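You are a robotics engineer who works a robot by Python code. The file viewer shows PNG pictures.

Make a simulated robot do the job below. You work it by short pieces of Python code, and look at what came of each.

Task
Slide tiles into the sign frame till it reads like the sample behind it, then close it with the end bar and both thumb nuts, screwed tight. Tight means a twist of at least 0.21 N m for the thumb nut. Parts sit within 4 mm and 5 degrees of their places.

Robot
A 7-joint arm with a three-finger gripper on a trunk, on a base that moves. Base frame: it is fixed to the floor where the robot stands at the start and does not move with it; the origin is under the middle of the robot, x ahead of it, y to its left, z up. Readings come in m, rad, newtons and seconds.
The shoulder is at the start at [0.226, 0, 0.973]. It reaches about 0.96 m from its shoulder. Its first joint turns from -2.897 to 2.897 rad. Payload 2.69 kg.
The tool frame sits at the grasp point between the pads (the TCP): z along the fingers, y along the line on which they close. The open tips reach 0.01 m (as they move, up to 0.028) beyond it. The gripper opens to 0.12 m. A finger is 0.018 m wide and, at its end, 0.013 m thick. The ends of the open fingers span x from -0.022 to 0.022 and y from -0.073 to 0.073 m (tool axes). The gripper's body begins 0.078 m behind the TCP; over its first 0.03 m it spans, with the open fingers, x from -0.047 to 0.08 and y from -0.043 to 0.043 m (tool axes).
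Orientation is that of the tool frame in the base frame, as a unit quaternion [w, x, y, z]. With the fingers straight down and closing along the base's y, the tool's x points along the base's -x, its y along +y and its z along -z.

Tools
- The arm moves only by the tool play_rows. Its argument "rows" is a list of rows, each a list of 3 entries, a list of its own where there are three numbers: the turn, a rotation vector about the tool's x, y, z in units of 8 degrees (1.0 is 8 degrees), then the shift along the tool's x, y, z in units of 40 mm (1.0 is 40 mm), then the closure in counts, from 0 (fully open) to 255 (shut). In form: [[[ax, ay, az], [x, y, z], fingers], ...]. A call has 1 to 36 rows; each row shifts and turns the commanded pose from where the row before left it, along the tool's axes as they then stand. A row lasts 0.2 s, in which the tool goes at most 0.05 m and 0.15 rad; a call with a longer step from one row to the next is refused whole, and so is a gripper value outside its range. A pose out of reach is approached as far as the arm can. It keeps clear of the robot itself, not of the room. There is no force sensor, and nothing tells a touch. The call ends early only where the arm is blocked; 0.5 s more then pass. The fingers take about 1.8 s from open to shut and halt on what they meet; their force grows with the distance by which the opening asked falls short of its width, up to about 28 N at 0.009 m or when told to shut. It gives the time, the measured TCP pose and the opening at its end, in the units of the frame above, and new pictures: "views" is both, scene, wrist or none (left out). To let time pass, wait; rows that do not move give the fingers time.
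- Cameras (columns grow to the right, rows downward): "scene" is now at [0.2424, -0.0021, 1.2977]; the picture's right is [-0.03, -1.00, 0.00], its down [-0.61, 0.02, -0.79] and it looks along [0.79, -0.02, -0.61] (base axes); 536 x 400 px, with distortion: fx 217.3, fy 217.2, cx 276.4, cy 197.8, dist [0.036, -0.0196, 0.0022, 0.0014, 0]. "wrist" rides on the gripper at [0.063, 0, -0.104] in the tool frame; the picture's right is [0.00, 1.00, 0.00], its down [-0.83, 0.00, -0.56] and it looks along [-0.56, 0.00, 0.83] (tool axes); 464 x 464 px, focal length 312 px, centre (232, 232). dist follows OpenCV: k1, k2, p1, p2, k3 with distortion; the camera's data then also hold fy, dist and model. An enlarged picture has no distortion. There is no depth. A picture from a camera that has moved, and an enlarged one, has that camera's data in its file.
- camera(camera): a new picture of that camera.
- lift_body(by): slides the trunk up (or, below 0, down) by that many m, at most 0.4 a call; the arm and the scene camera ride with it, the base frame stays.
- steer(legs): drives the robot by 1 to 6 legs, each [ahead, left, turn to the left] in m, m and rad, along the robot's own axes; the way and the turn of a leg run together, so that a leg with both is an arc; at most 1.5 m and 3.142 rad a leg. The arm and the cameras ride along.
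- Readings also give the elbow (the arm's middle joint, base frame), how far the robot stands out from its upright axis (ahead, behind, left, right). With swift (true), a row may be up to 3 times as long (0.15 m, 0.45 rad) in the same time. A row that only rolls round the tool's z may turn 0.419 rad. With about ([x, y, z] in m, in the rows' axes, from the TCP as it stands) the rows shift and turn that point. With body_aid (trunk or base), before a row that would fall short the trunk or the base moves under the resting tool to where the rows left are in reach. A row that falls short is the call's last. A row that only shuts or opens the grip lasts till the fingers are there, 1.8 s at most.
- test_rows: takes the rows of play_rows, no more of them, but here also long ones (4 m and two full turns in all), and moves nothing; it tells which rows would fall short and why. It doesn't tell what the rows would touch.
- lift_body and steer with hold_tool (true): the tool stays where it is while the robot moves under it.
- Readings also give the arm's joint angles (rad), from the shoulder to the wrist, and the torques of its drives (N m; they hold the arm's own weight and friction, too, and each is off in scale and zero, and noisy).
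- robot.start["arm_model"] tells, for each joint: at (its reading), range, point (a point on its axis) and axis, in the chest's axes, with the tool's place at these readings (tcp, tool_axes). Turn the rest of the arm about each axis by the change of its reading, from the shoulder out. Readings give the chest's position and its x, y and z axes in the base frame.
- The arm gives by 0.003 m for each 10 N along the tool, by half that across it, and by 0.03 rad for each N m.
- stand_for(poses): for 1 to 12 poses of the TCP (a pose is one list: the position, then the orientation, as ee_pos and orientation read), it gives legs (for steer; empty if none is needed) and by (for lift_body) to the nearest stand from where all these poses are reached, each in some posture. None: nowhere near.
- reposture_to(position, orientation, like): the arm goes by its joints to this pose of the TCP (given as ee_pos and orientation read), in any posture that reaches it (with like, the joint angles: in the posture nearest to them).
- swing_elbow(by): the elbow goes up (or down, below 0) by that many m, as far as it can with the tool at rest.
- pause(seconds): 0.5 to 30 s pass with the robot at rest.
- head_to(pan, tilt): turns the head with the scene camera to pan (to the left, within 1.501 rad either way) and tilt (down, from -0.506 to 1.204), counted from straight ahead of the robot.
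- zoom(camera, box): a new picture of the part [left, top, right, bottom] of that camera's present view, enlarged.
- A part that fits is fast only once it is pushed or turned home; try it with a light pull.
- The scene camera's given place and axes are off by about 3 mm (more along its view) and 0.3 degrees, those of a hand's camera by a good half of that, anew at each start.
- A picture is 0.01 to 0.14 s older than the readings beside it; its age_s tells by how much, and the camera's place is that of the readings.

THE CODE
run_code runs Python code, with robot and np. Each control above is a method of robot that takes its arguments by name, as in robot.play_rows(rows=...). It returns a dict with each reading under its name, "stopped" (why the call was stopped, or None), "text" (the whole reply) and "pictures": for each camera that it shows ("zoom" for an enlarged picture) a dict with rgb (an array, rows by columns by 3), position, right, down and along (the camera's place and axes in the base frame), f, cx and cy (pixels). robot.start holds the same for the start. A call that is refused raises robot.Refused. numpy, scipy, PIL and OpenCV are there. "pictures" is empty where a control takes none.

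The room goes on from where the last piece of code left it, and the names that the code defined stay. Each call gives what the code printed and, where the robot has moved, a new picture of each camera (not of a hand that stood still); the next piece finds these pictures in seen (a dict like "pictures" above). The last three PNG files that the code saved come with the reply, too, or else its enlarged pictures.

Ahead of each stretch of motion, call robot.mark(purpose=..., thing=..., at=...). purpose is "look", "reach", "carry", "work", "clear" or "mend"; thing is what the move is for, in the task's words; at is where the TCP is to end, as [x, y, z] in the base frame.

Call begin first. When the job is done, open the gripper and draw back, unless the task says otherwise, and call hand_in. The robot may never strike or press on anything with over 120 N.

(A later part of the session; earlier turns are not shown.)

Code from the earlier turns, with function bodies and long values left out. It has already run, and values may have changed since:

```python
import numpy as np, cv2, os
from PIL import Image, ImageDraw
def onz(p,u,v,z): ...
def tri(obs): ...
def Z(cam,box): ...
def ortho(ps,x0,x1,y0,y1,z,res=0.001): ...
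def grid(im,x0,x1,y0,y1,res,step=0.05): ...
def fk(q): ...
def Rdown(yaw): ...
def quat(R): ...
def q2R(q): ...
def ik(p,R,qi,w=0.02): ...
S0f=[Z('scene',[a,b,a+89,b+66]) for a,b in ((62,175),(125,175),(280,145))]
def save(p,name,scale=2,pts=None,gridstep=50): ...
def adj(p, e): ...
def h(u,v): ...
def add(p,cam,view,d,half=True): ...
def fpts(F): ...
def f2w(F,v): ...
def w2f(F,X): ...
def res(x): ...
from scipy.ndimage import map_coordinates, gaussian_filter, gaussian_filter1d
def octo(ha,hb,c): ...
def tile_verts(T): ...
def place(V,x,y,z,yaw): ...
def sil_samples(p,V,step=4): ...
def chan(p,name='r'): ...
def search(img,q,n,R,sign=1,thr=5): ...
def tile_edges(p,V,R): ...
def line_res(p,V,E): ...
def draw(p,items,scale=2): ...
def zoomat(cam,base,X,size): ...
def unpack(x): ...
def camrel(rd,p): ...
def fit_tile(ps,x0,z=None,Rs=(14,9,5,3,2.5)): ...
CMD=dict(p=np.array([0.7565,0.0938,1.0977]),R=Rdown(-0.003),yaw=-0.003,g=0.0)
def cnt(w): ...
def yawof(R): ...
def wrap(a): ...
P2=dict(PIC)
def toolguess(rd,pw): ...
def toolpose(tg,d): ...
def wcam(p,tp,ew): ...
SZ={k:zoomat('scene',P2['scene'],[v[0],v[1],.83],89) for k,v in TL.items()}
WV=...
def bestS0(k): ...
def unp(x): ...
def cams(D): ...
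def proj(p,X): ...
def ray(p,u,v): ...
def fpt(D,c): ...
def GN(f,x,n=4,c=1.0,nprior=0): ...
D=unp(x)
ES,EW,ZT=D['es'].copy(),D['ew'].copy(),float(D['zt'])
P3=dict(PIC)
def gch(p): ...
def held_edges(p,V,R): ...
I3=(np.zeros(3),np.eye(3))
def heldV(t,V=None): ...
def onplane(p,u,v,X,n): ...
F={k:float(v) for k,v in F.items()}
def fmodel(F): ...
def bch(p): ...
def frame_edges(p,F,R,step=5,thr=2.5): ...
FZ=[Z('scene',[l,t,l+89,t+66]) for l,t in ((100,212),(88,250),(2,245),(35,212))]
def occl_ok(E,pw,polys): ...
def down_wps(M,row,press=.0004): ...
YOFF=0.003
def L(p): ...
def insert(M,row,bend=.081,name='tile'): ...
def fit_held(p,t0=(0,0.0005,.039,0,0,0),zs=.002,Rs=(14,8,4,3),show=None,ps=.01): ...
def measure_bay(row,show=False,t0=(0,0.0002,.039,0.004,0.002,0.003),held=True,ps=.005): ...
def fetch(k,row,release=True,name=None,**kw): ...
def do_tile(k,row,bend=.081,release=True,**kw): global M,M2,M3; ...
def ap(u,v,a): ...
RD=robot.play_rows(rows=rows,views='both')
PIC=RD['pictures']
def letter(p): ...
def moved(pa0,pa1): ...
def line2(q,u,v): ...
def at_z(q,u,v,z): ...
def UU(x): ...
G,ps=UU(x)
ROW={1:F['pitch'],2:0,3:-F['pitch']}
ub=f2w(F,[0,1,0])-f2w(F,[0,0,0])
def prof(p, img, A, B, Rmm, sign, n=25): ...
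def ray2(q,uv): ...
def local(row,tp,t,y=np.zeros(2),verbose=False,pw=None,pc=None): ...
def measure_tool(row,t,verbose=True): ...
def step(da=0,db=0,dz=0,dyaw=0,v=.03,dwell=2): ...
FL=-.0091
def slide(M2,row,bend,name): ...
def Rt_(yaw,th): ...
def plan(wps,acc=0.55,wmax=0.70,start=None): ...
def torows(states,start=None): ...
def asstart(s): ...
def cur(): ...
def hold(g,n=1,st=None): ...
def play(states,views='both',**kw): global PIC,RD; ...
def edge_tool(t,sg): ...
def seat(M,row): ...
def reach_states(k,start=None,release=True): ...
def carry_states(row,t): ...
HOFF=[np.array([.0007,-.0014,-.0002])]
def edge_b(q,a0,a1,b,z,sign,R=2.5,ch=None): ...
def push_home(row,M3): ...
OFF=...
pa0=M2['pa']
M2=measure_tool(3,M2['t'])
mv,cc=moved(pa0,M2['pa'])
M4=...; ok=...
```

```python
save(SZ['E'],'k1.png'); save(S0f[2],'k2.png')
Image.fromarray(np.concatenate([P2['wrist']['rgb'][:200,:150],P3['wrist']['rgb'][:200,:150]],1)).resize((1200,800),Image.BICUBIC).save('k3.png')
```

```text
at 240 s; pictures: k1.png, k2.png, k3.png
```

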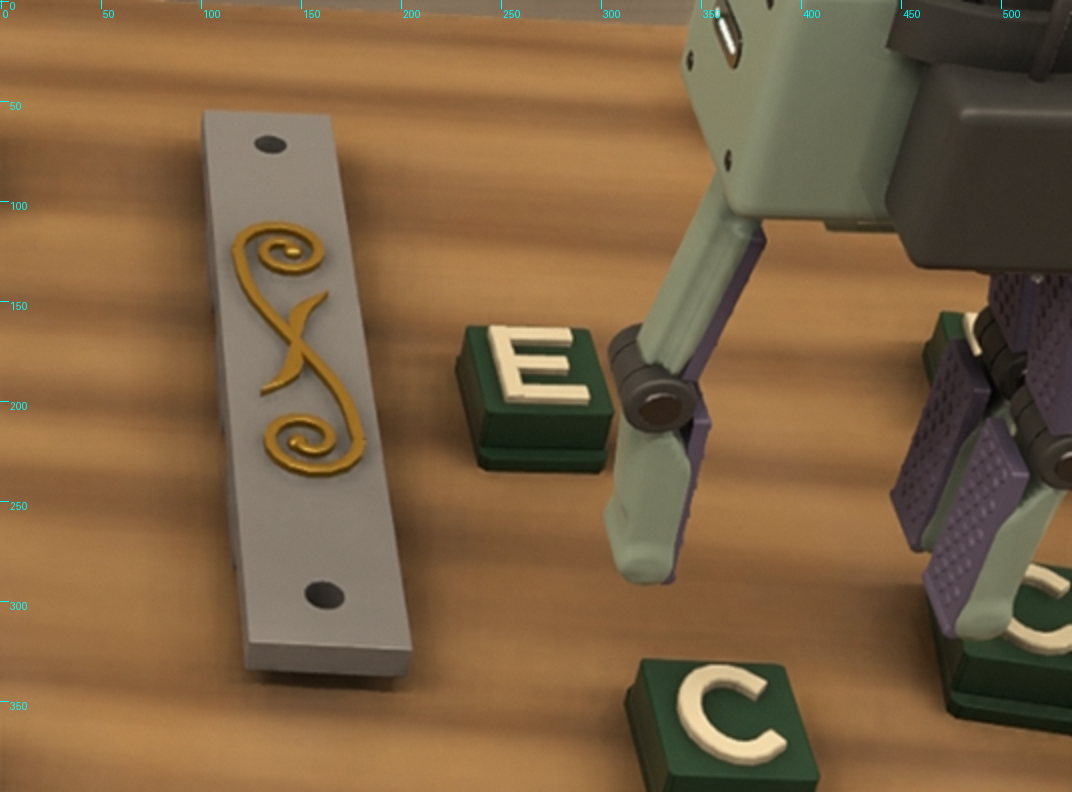

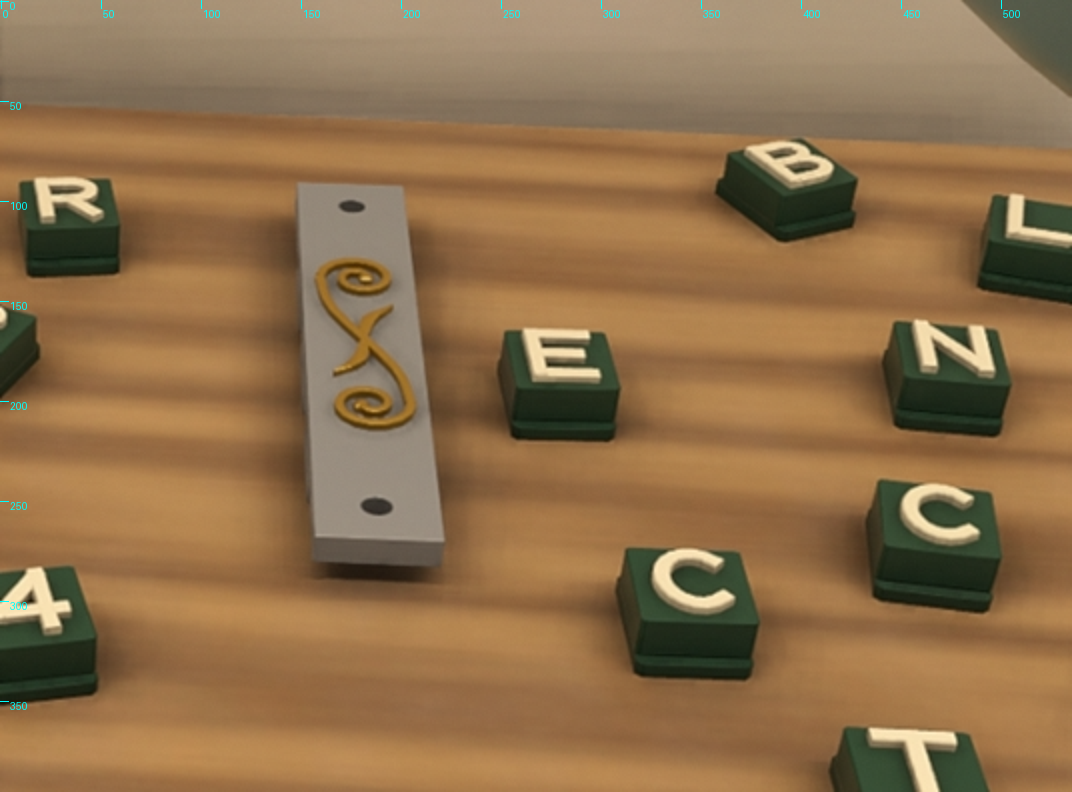

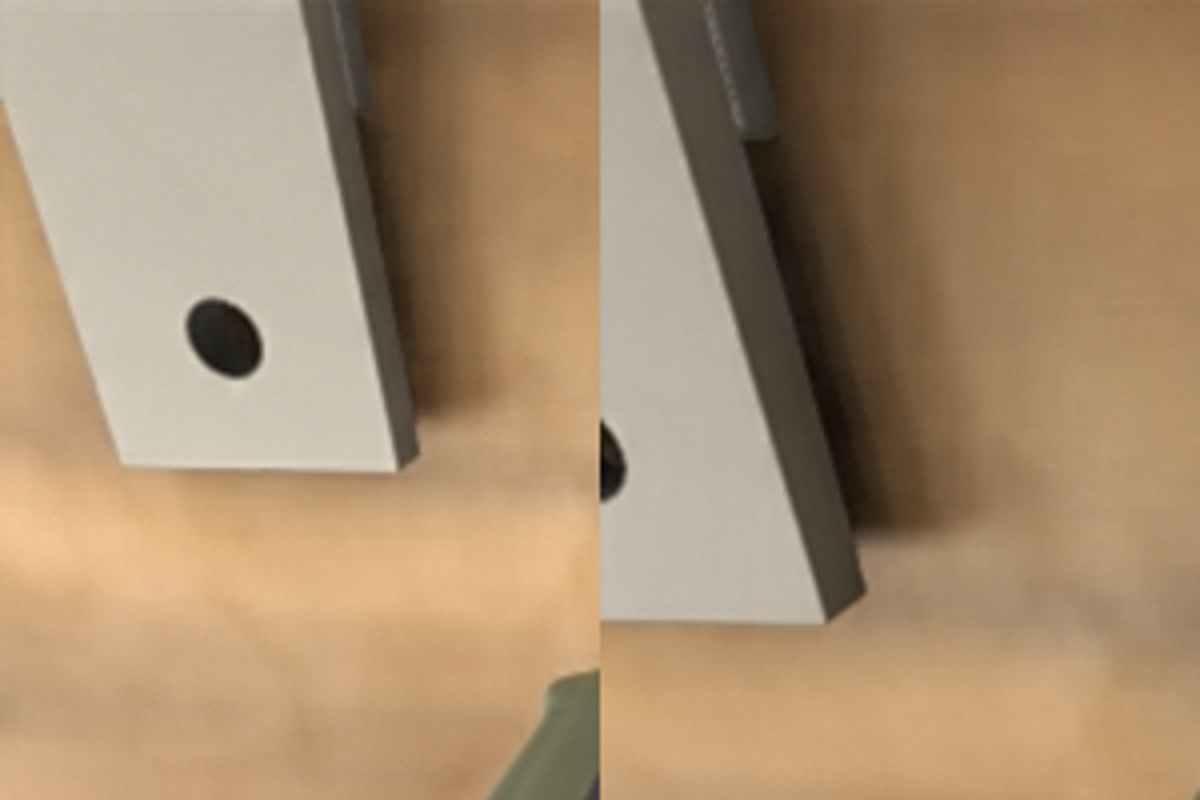

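```python
k1=adj(SZ['E'],ES); k2=adj(S0f[2],ES+D['ds1']); kw=wcam(P2['wrist'],toolpose(WV['w3']['tg'],D['w3']),EW)
q4=lambda u,v:(u/4-.375,v/4-.375)
B={}
for n,o in dict(nl=[(k1,*h(247,642)),(k2,*h(314,537)),(kw,*q4(121,464))],nr=[(k1,*h(412,649)),(k2,*h(445,541)),(kw,*q4(397,472))],hn=[(k1,*h(324.5,595.5)),(k2,*h(376.5,506.5)),(kw,*q4(225,338))],nrb=[(k1,*h(408,676)),(k2,*h(441,566)),(kw,*q4(419,456))]).items():
    B[n]=tri(o)[0]; print(n,tri(o))
zt=np.mean([B[n][2] for n in ('nl','nr','hn')])
for n,uv in dict(fl=(204,110),fr=(331,114),hf=(270.5,144.5)).items(): B[n]=onz(k1,*h(*uv),zt); print(n,B[n])
print('top',zt-ZT,'width',np.linalg.norm(B['nl']-B['nr']),np.linalg.norm(B['fl']-B['fr']),'len',np.linalg.norm(B['nl']-B['fl']),'holes',np.linalg.norm(B['hf']-B['hn']))
d=B['hf']-B['hn']; byaw=np.arctan2(d[1],d[0]); bc=(B['hf']+B['hn'])/2; print(bc,byaw,(B['nl']+B['nr']+B['fl']+B['fr'])/4)
print('hole dia',np.linalg.norm(onz(kw,*q4(186,330),zt)-onz(kw,*q4(264,346),zt)),np.linalg.norm(onz(k1,*h(304,594),zt)-onz(k1,*h(345,597),zt)))
nb=np.array([-np.sin(byaw),np.cos(byaw),0]); ab=np.array([np.cos(byaw),np.sin(byaw),0])
for uv in ((357,115),(371,112)):
    X=onplane(kw,*q4(*uv),B['nr'],nb); print('lug',(X-bc)@ab,X[2]-ZT)
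# studs, from the present and earlier views
sA=zoomat('scene',PIC['scene'],f2w(F,[-.0946,.027,.01]),36); wA=Z('wrist',[170,230,250,310]); save(sA,'sA.png'); save(wA,'wA.png')
```

```text
nl (array([ 0.8811, -0.1261,  0.8372]), [0.16, 0.34, 0.31])
nr (array([ 0.8768, -0.1651,  0.8379]), [0.16, 0.42, 0.49])
hn (array([ 0.8956, -0.1476,  0.8377]), [0.25, 0.17, 0.35])
nrb (array([ 0.8767, -0.1652,  0.8286]), [0.37, 0.22, 0.59])
fl [ 1.105  -0.1513  0.8376]
fr [ 1.1016 -0.1902  0.8376]
hf [ 1.0861 -0.1686  0.8376]
top 0.018336458209882944 width 0.03922744960840065 0.03903579468360304 len 0.22538599915699017 holes 0.19157197270923615
[ 0.9909 -0.1581  0.8376] -0.11003910325951141 [ 0.9911 -0.1582  0.8375]
hole dia 0.010007110157673377 0.009978618908871731
lug -0.0703100716225763 0.009233999080519695
lug -0.07006517237240385 0.004229822013882334
at 240 s; pictures: sA.png, wA.png
```

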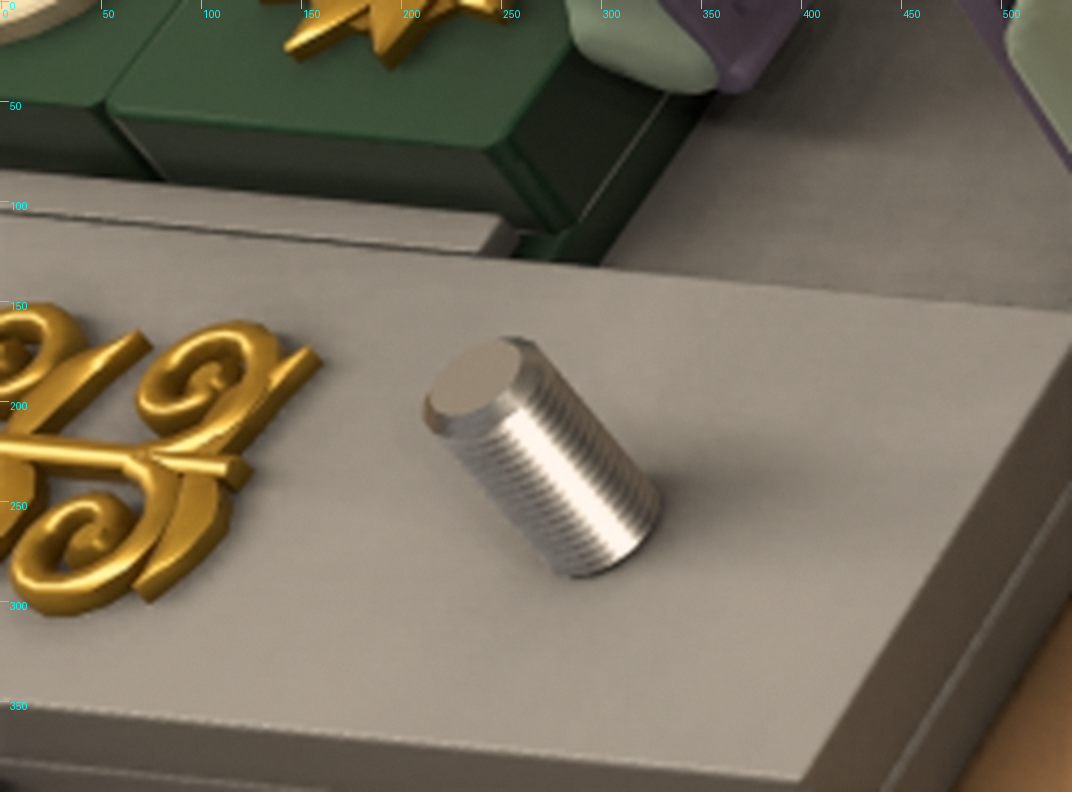

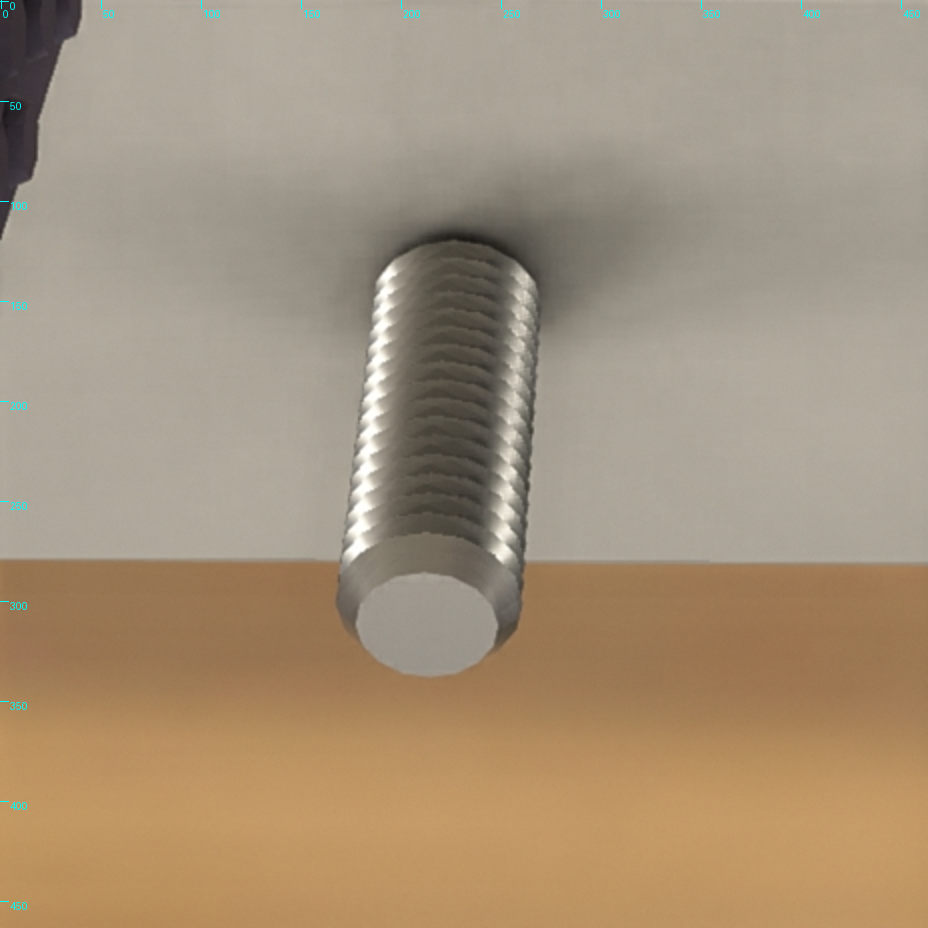

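```python
qA=adj(sA,ES+np.r_[0,0,0,M4['y'],0]); qB=wcam(wA,M4['tp'],EW)
X,e_=tri([(qA,*h(473,377)),(qB,*h(427,625))]); print('near top',w2f(F,X)*1e3,e_); zs_=X[2]
print('near base',w2f(F,onz(qB,*h(457,240),F['z']))*1e3, 'dia',np.linalg.norm(onz(qB,*h(337,598),zs_-.001)-onz(qB,*h(522,598),zs_-.001)))
sF=zoomat('scene',PIC['scene'],f2w(F,[.095,.027,.01]),36); save(sF,'sF.png')
print('far top (wrist, first hover)',w2f(F,onz(ps[2],*h(478,186),zs_))*1e3,'scene',w2f(F,onz(adj(FZ[0],ES),*h(765,175),zs_))*1e3)
BT=.0183
yawb=byaw-np.pi-YOFF; gb=np.array([bc[0],bc[1],ZT+BT-.006+.0278])-OFF
stb=plan([dict(p=np.r_[CMD['p'][:2],.898]-ub*.02,r=.022,v=.18),dict(p=np.r_[gb[:2],.898],yaw=yawb,g=cnt(.056),r=.022),dict(p=gb,v=.10)])
print(len(stb),robot.test_rows(rows=torows(stb))['text'])
```

```text
near top [-95.2847  26.9939  22.2167] [0.16, 0.16]
near base [-91.8038  26.8181   0.    ] dia 0.007836749965841161
far top (wrist, first hover) [94.8072 26.611  22.2167] scene [95.2461 26.2807 22.2167]
15 every row is in reach
at 240 s; pictures: scene, wrist, sF.png
```

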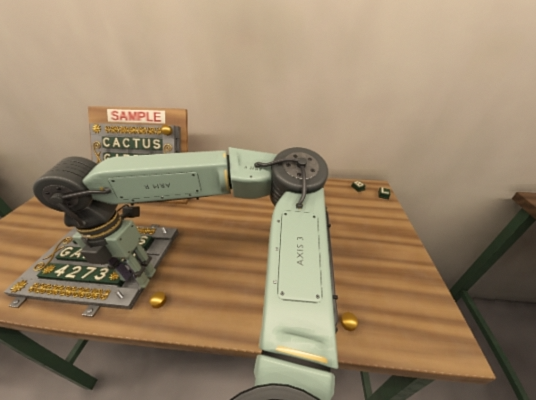

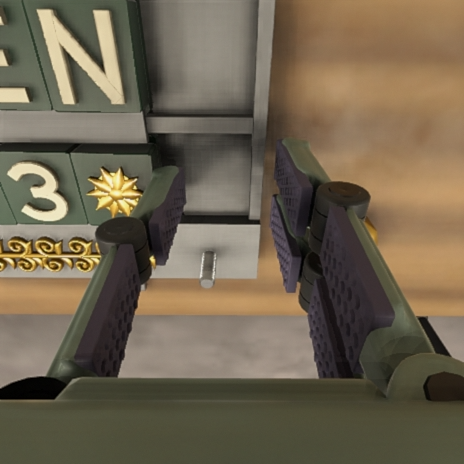

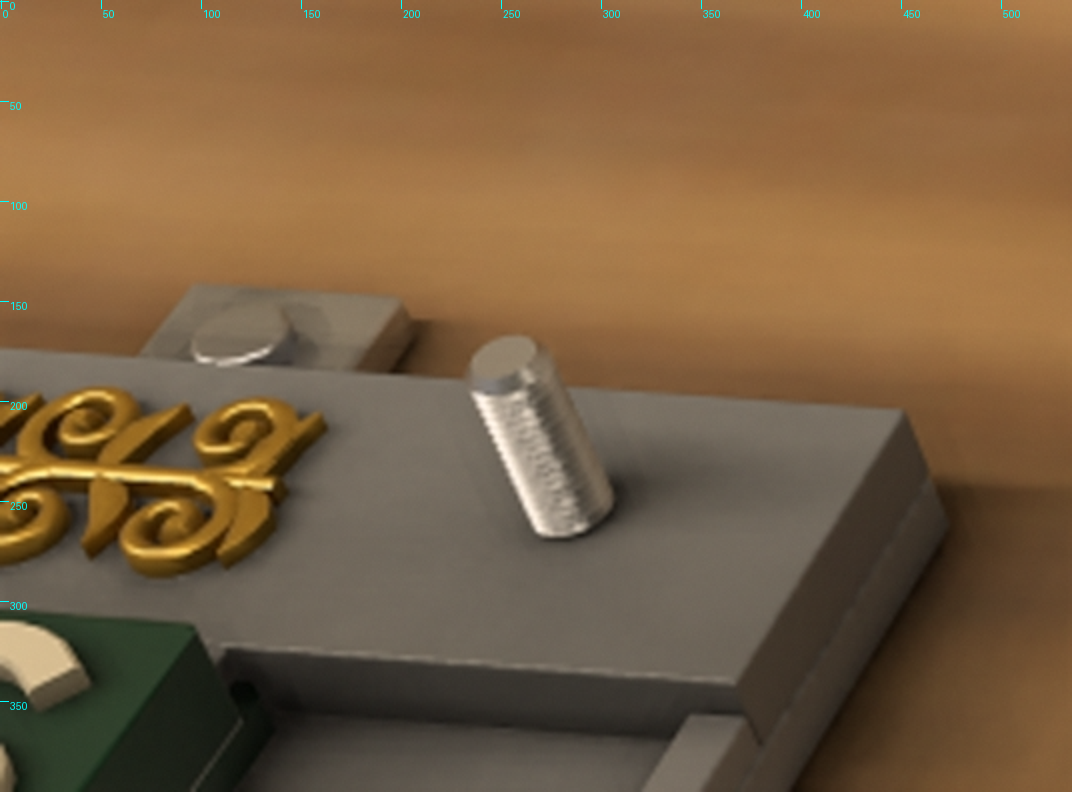

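```python
GB=cnt(.029)
robot.mark(purpose='reach',thing='end bar',at=L(gb))
play(stb+hold(cnt(.056),1,stb[-1])+hold(GB,2,stb[-1]))
PB=dict(PIC); v1=Z('wrist',[62,30,402,370]); v2=zoomat('scene',PIC['scene'],bc,89); save(v1,'v1.png'); save(v2,'v2.png')
```

```text
t 244.2 cmd [ 0.9905 -0.1571  0.8579] read-cmd mm [ 0.1 -1.  -0.4] rot [ 0.002  0.008 -0.003] w 0.0392 stopped None
at 244 s; pictures: scene, wrist, v1.png, v2.png
```

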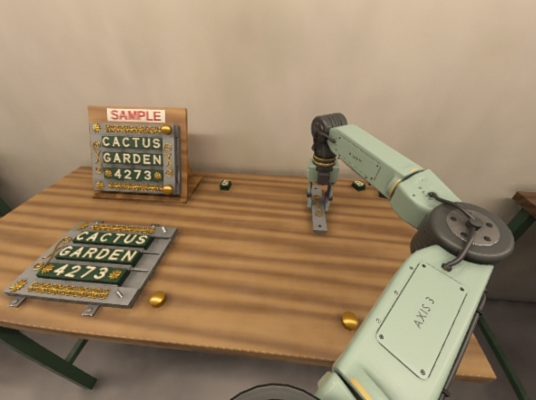

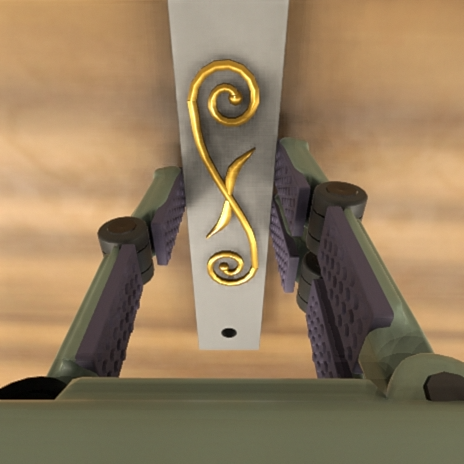

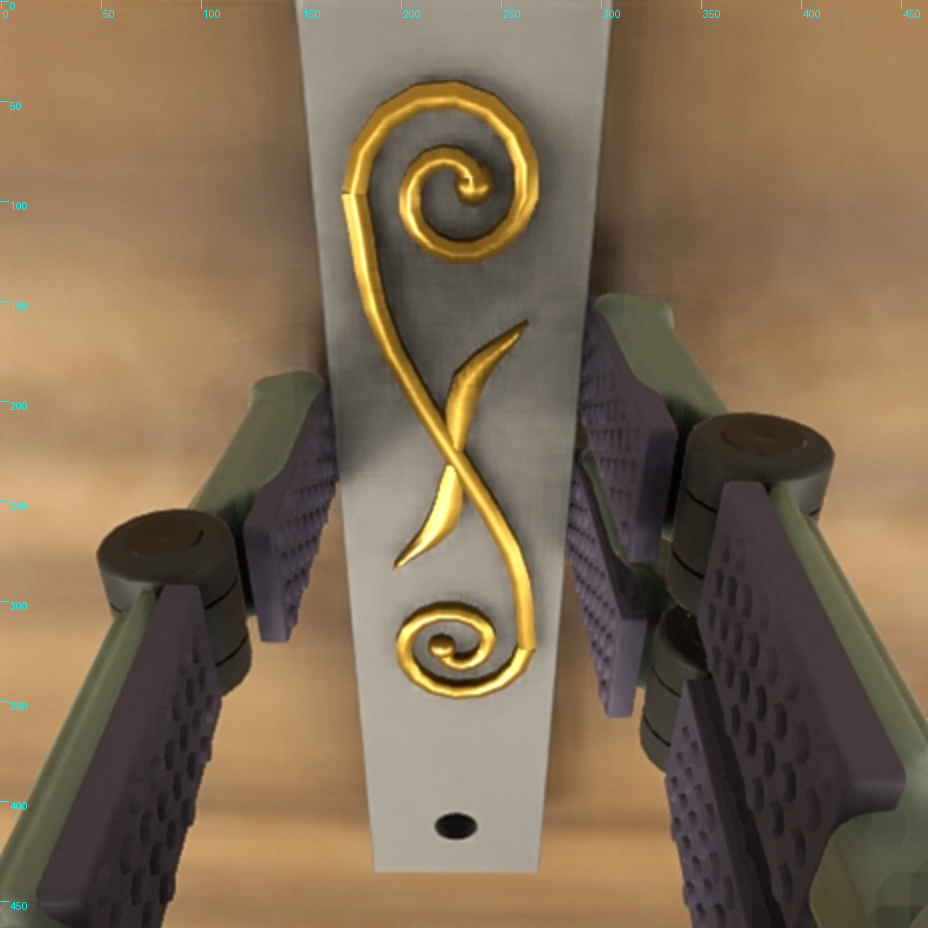

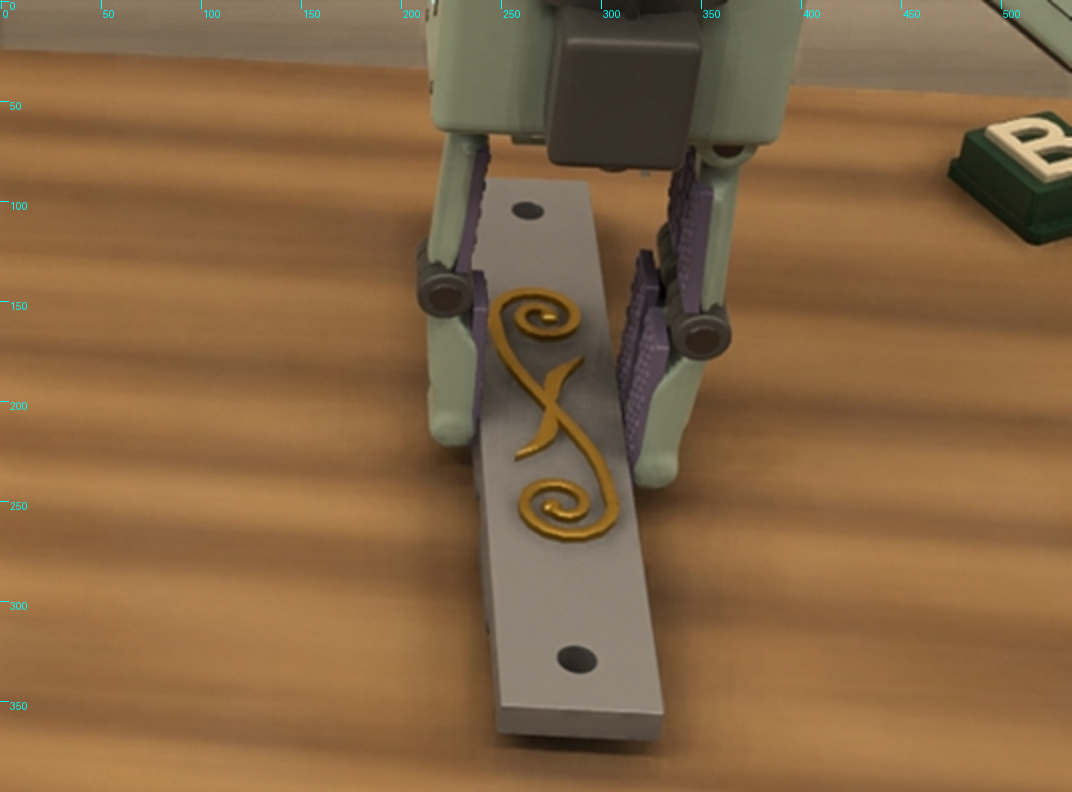

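```python
BL,BW,BH,HA=.1122,.0195,.0092,.0954
BV=np.array([(BL,BW,0),(-BL,BW,0),(-BL,-BW,0),(BL,-BW,0)]); BV=np.r_[BV,BV-[0,0,BH]]
BE=[(0,1),(1,2),(2,3),(3,0),(5,6),(1,5),(2,6),(6,7),(3,7)]
def bar_edges(p,V,R,which=(0,1,2),thr=3):
    rgb=p['rgb'].astype(int);H,W=rgb.shape[:2]; out=[]; cen=proj(p,V[:4].mean(0))[0]
    px=lambda q:rgb[int(np.clip(round(q[1]),0,H-1)),int(np.clip(round(q[0]),0,W-1))]
    for k in which:
        i,j=BE[k]; Lk=np.linalg.norm(V[j]-V[i]); q=proj(p,np.linspace(V[i],V[j],int(Lk/.0012))[1:-1]); d=q[-1]-q[0]; d/=np.linalg.norm(d); n=np.array([d[1],-d[0]])
        if (q[len(q)//2]-cen)@n<0: n=-n
        for qq in q:
            if not(4<qq[0]<W-4 and 4<qq[1]<H-4): continue
            m=search(bch(p),qq,n,R,-1,thr)
            if m is None: continue
            ci,co=px(m-2.5*n),px(m+2.5*n)
            if ci.mean()<70 or ci[2]<.68*ci[0] or ci[1]>ci[0]+3 or ci[2]>ci[1]+2: continue
            out.append((i,j,*m))
    return np.array(out).reshape(-1,4)
def hole_px(p,X,r=.005):
    uv=proj(p,X)[0]; rad=np.linalg.norm(proj(p,X+p['right']*r)[0]-uv); R_=int(rad*1.8)+3
    u0,v0=int(uv[0])-R_,int(uv[1])-R_; sub=p['rgb'][v0:v0+2*R_+1,u0:u0+2*R_+1,2].astype(float)
    hi=np.median(np.r_[sub[0],sub[-1],sub[:,0],sub[:,-1]]); w=np.clip((hi*.85-sub)/(hi*.25),0,1); vv,uu=np.mgrid[:sub.shape[0],:sub.shape[1]]
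    return np.array([u0+(w*uu).sum()/w.sum(),v0+(w*vv).sum()/w.sum()])
def fit_bar(p,t0,show=None):
    pw=wcam(p,I3,EW); t=np.array(t0,float); t0=t.copy()
    for R_ in (10,5,3):
        E=bar_edges(pw,heldV(t,BV),R_); hp=hole_px(pw,heldV(t,np.array([[-HA,0,0]]))[0])
        t,rr,sd=GN(lambda t:np.r_[line_res(pw,heldV(t,BV),E),3*(proj(pw,heldV(t,np.array([[-HA,0,0]])))[0]-hp),(t-t0)/[.004,.002,.002,.004,.02,.02]],t,2,c=.6,nprior=6)
    if show: draw(pw,[(heldV(t,BV),BE[:4],E)]).save(show)
    print('bar in hand',(t[:3]*1e3).round(2),t[3:].round(4),len(E),round(float(np.median(np.abs(rr))),2),rr[-8:-6].round(1),sd)
    return t
v0=Z('wrist',[52,0,412,360])
tb=fit_bar(v0,[0,0.0002,.0215,.003,.002,.003],'v1.png')
N1=zoomat('scene',PIC['scene'],[.69,.245,.83],40); N2=zoomat('scene',PIC['scene'],[.63,-.155,.83],40); save(N1,'n1.png'); save(N2,'n2.png')
SIGN=zoomat('scene',PIC['scene'],f2w(F,[0,.15,0]),180)
```

```text
bar in hand [-2.17  0.26 21.39] [ 0.0031  0.0063 -0.0008] 322 0.1 [0.1 2.1] [0.0005 0.     0.0001 0.0037 0.0026 0.0004]
at 244 s; pictures: v1.png, n1.png, n2.png
```

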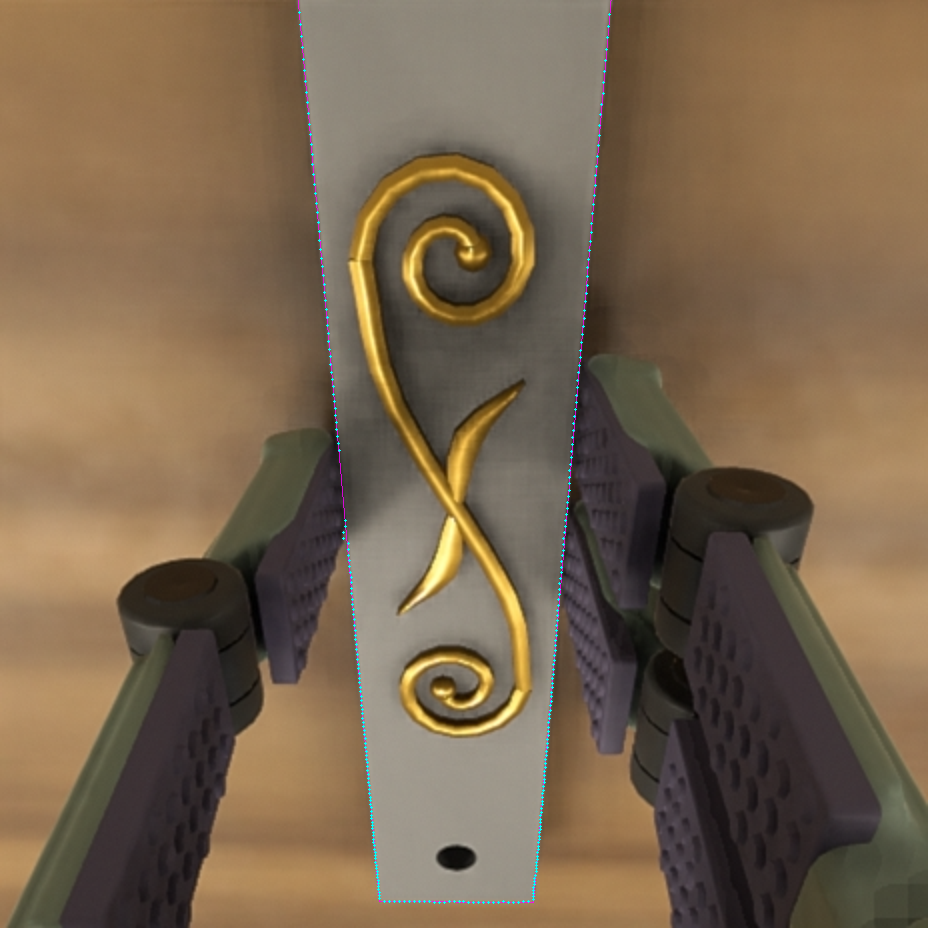

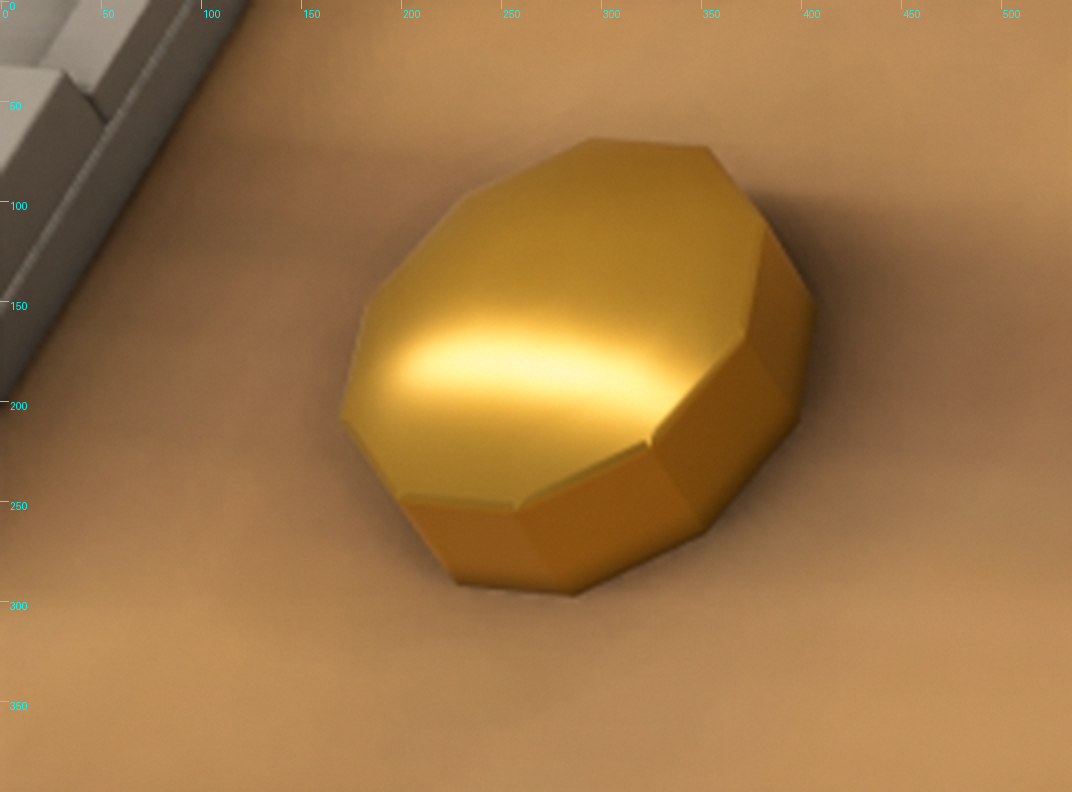

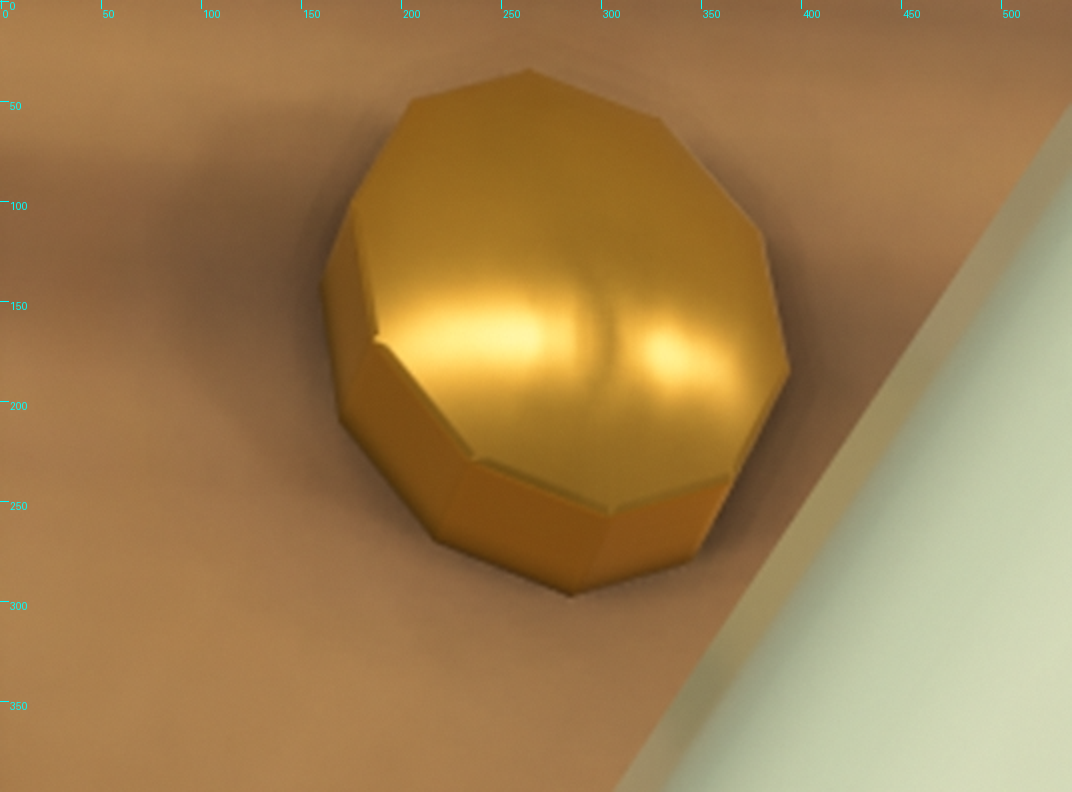

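```python
SB,SA,SH=.0268,.0953,.0222
yaw=F['yaw']-np.pi-.001; off=np.array([.0005,-.001,.0008])
tgt=f2w(F,np.array([0,SB,SH+BH+.0035])-off)-Rt_(yaw,0)@tb[:3]; zc=.918; via=tgt-ub*.078
st=plan([dict(p=np.r_[CMD['p'][:2],zc],r=.03,v=.15),dict(p=np.r_[via[:2],zc],yaw=yaw,r=.04,v=.22),dict(p=np.r_[tgt[:2],zc-.003],r=.018,v=.14),dict(p=tgt,v=.06)],acc=.4)
robot.mark(purpose='carry',thing='end bar',at=L(tgt-[0,0,.017]))
play(st+hold(GB,2,st[-1]))
def measure_bar(t0,show=True):
    pw=Z('wrist',[52,0,412,360]); pf=Z('wrist',[0,0,464,464]); pn=zoomat('scene',PIC['scene'],f2w(F,[-.08,.03,.015]),70); pq=zoomat('scene',PIC['scene'],f2w(F,[.085,.02,.015]),70)
    for p in (pw,pf,pn,pq): bch(p)
    t=fit_bar(pw,t0); tg=toolguess(RD,PIC['wrist']); FV=f2w(F,fmodel(F)[0]); x=np.r_[np.zeros(6),t,0,0]
    def U(x):
        tp=toolpose(tg,x[:6]); e=ES+np.r_[0,0,0,x[12:14],0]; Vt=heldV(x[6:12],BV)
        return wcam(pw,I3,EW),wcam(pf,tp,EW),[adj(pn,e),adj(pq,e)],Vt,Vt@tp[1].T+tp[0],tp
    for R_ in (8,6,4,3,2.5):
        qa,qb,qs,Vt,Vw,tp=U(x); hull=lambda q:[cv2.convexHull(proj(q,np.r_[Vw,Vw[4:]*1-[0,0,.009]]).astype(np.float32))]
        Ea=bar_edges(qa,Vt,3); Eb=occl_ok(frame_edges(qb,F,R_*.6,3),qb,hull(qb)); Ec=[occl_ok(frame_edges(q,F,min(R_,4)),q,hull(q)) for q in qs]
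        Ed=[bar_edges(q,Vw,R_,(0,1,2,3)) for q in qs]
        def f(x):
            qa,qb,qs,Vt,Vw,tp=U(x)
            return np.concatenate([line_res(qa,Vt,Ea),line_res(qb,FV,Eb)]+[line_res(q,FV,E) for q,E in zip(qs,Ec)]+[line_res(q,Vw,E) for q,E in zip(qs,Ed)]+[x[:6]/np.r_[[.001]*3,[.002]*3],(x[6:12]-t)/[.002,.001,.001,.004,.01,.004],x[12:]/.002])
        x,rr,sd=GN(f,x,2,c=.6,nprior=14)
    qa,qb,qs,Vt,Vw,tp=U(x); t=x[6:12]
    Hs=w2f(F,heldV(t,np.array([[HA,0,-BH],[-HA,0,-BH]]))@tp[1].T+tp[0])-np.array([[SA,SB,0],[-SA,SB,0]])
    med=lambda p,V,E:(len(E),round(float(np.median(np.abs(line_res(p,V,E)))),2) if len(E) else None)
    print('hole undersides minus studs (a,b; z over rail): far',(Hs[0]*1e3).round(2),'near',(Hs[1]*1e3).round(2),'in hand',(t[:3]*1e3).round(2),t[3:].round(3),'tool-cmd',((w2f(F,tp[0])-w2f(F,CMD['p']))*1e3).round(2),med(qb,FV,Eb),[med(q,FV,E) for q,E in zip(qs,Ec)],[med(q,Vw,E) for q,E in zip(qs,Ed)])
    if show:
        for i,q in enumerate(qs): draw(q,[(FV,[],Ec[i]),(Vw,BE[:4],Ed[i])]).save('s%d.png'%i)
    return dict(H=Hs,t=t,tp=tp,y=x[12:14])
MB=measure_bar(tb)
```

```text
t 248.3 cmd [0.8005 0.3124 0.8907] read-cmd mm [ 0.6 -1.6  2.1] rot [0.004 0.004 0.005] w 0.0392 stopped None
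bar in hand [-3.95  0.63 19.25] [0.0032 0.0368 0.0042] 305 0.18 [-0.8  4. ] [0.0005 0.     0.0002 0.0037 0.0026 0.0004]
hole undersides minus studs (a,b; z over rail): far [ 0.71 -0.51 28.24] near [ 0.53  0.01 25.86] in hand [-1.56  0.62 19.31] [-0.005  0.021  0.005] tool-cmd [ 0.57 -0.94  0.05] (163, 0.14) [(238, 0.34), (64, 0.6)] [(143, 0.1), (132, 0.16)]
at 248 s; pictures: scene, wrist, s0.png, s1.png
```

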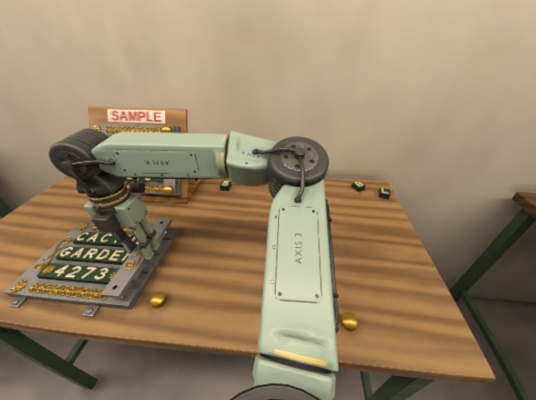

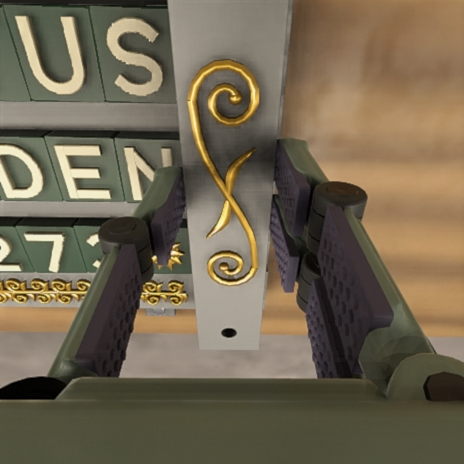

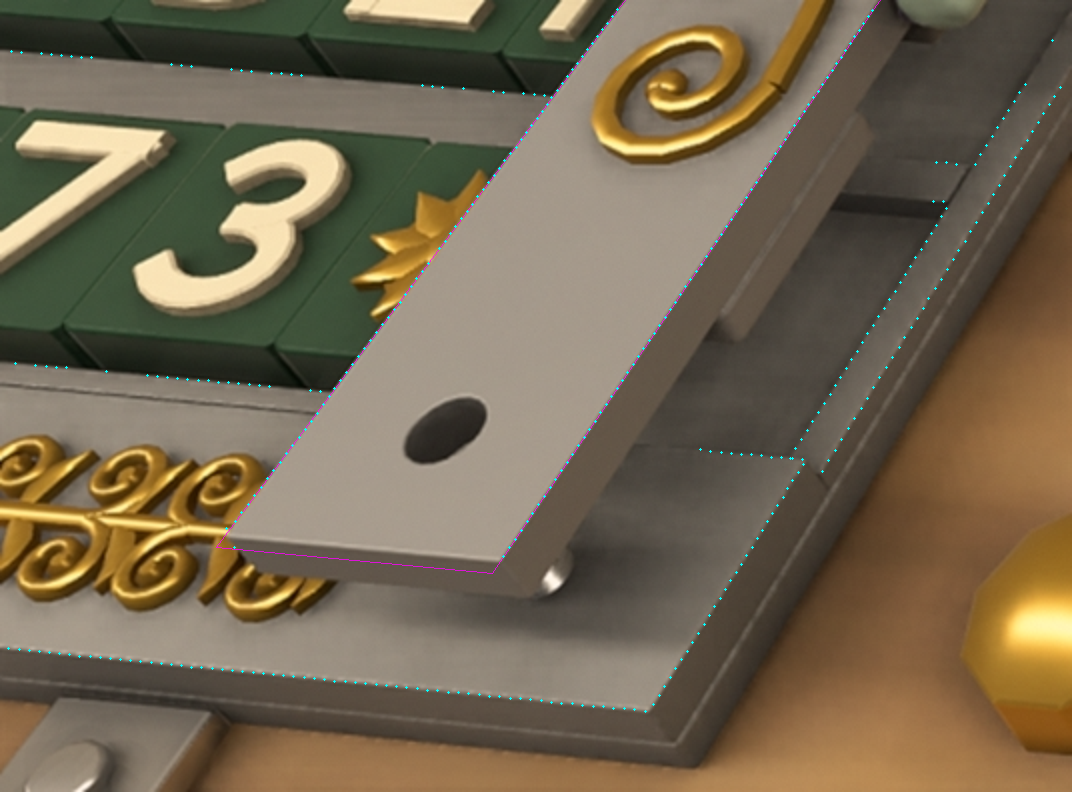

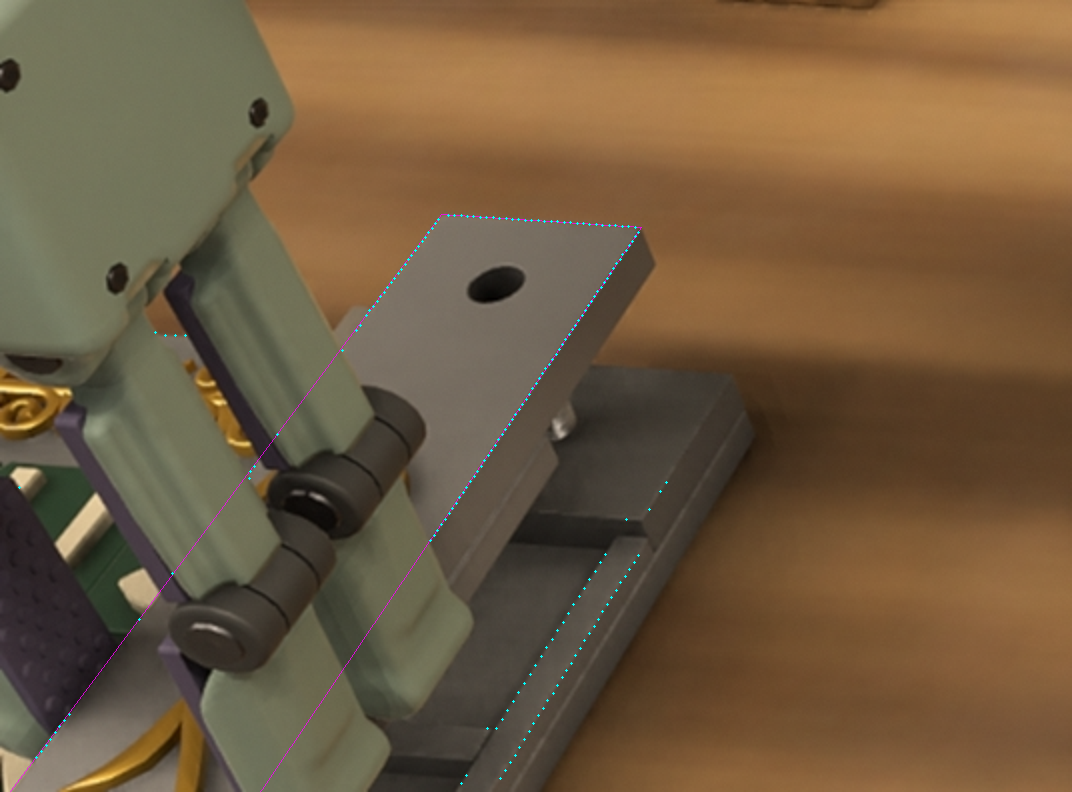

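```python
def gold(p):
    im=p['rgb'].astype(float); g=(im[...,0]-im[...,2])/(im.sum(2)+30); return np.clip((gaussian_filter(g,.8)-.1)/.15,0,1).astype(np.float32)
def bar_moved(p0,p1):
    o=[]
    for (u0,v0_,u1,v1_) in ((172,70,272,170),(195,315,268,375)):
        W=np.eye(2,3,dtype=np.float32); cc,W=cv2.findTransformECC(gold(p0)[v0_:v1_,u0:u1],gold(p1)[v0_:v1_,u0:u1],W,cv2.MOTION_TRANSLATION,(3,100,1e-6),None,3); o.append(W[:,2])
    return np.array(o).round(2)
def measure_bar(t0,show=True):
    pw=Z('wrist',[52,0,412,360]); pf=Z('wrist',[0,0,464,464]); pn=zoomat('scene',PIC['scene'],f2w(F,[-.08,.03,.015]),70); pq=zoomat('scene',PIC['scene'],f2w(F,[.085,.02,.015]),70)
    for p in (pw,pf,pn,pq): bch(p)
    print('moved in grip px',bar_moved(v0,pw).tolist())
    t=np.array(t0); tg=toolguess(RD,PIC['wrist']); FV=f2w(F,fmodel(F)[0]); x=np.r_[np.zeros(6),t,0,0,0,0]; Ea=bar_edges(wcam(v0,I3,EW),heldV(t,BV),3); HP=np.array([[-HA,0,0],[HA,0,0]])
    def U(x):
        tp=toolpose(tg,x[:6]); Vt=heldV(x[6:12],BV)
        return wcam(v0,I3,EW),wcam(pf,tp,EW),[adj(pn,ES+np.r_[0,0,0,x[12:14],0]),adj(pq,ES+np.r_[0,0,0,x[12:14]+x[14:16],0])],Vt,Vt@tp[1].T+tp[0],tp
    for R_ in (9,7,5,4,3,2.5):
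        qa,qb,qs,Vt,Vw,tp=U(x); hull=lambda q:[cv2.convexHull(proj(q,np.r_[Vw,Vw[4:]*1-[0,0,.009]]).astype(np.float32))]
        Eb=occl_ok(frame_edges(qb,F,R_*.6,3),qb,hull(qb)); Ec=[occl_ok(frame_edges(q,F,min(R_,4)),q,hull(q)) for q in qs]
        Ed=[bar_edges(q,Vw,R_,w) for q,w in zip(qs,((0,1,2),(0,2,3)))]
        def f(x):
            qa,qb,qs,Vt,Vw,tp=U(x)
            return np.concatenate([line_res(qa,Vt,Ea),line_res(qb,FV,Eb)]+[line_res(q,FV,E) for q,E in zip(qs,Ec)]+[line_res(q,Vw,E) for q,E in zip(qs,Ed)]+[x[:6]/np.r_[[.001]*3,[.002]*3],(x[6:12]-t)/[.002,.001,.001,.004,.01,.004],x[12:14]/.002,x[14:]/.0002])
        x,rr,sd=GN(f,x,2,c=.6,nprior=16)
    qa,qb,qs,Vt,Vw,tp=U(x); t=x[6:12]
    Hs=w2f(F,heldV(t,np.array([[HA,0,-BH],[-HA,0,-BH]]))@tp[1].T+tp[0])-np.array([[SA,SB,0],[-SA,SB,0]])
    med=lambda p,V,E:(len(E),round(float(np.median(np.abs(line_res(p,V,E)))),2) if len(E) else None)
    print('hole undersides minus studs (a,b; z over rail): far',(Hs[0]*1e3).round(2),'near',(Hs[1]*1e3).round(2),'in hand',(t[:3]*1e3).round(2),t[3:].round(3),'tool-cmd',((w2f(F,tp[0])-w2f(F,CMD['p']))*1e3).round(2),med(qb,FV,Eb),[med(q,FV,E) for q,E in zip(qs,Ec)],[med(q,Vw,E) for q,E in zip(qs,Ed)])
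    Hw=heldV(t,HP)@tp[1].T+tp[0]
    if Hs[:,2].min()>.018: print('hole centres seen minus model mm',[((w2f(F,onz(q,*hole_px(q,X),X[2]))-w2f(F,X))*1e3).round(2) for q,X in zip(qs,Hw)])
    if show:
        for i,q in enumerate(qs): draw(q,[(FV,[],Ec[i]),(Vw,BE[:4],Ed[i])]).save('s%d.png'%i)
    return dict(H=Hs,t=t,tp=tp,y=x[12:14])
MB=measure_bar(tb)
```

```text
moved in grip px [[-0.019999999552965164, -0.12999999523162842], [-0.03999999910593033, -0.23999999463558197]]
hole undersides minus studs (a,b; z over rail): far [ 1.64  0.44 27.23] near [ 1.45 -0.78 26.73] in hand [-1.2   0.24 21.15] [-0.003  0.003 -0.001] tool-cmd [ 1.06 -1.2   1.85] (201, 0.27) [(248, 0.32), (63, 0.32)] [(171, 0.09), (135, 0.1)]
hole centres seen minus model mm [array([0.11, 0.07, 0.  ]), array([-0.25,  0.04,  0.  ])]
at 248 s; pictures: s0.png, s1.png
```

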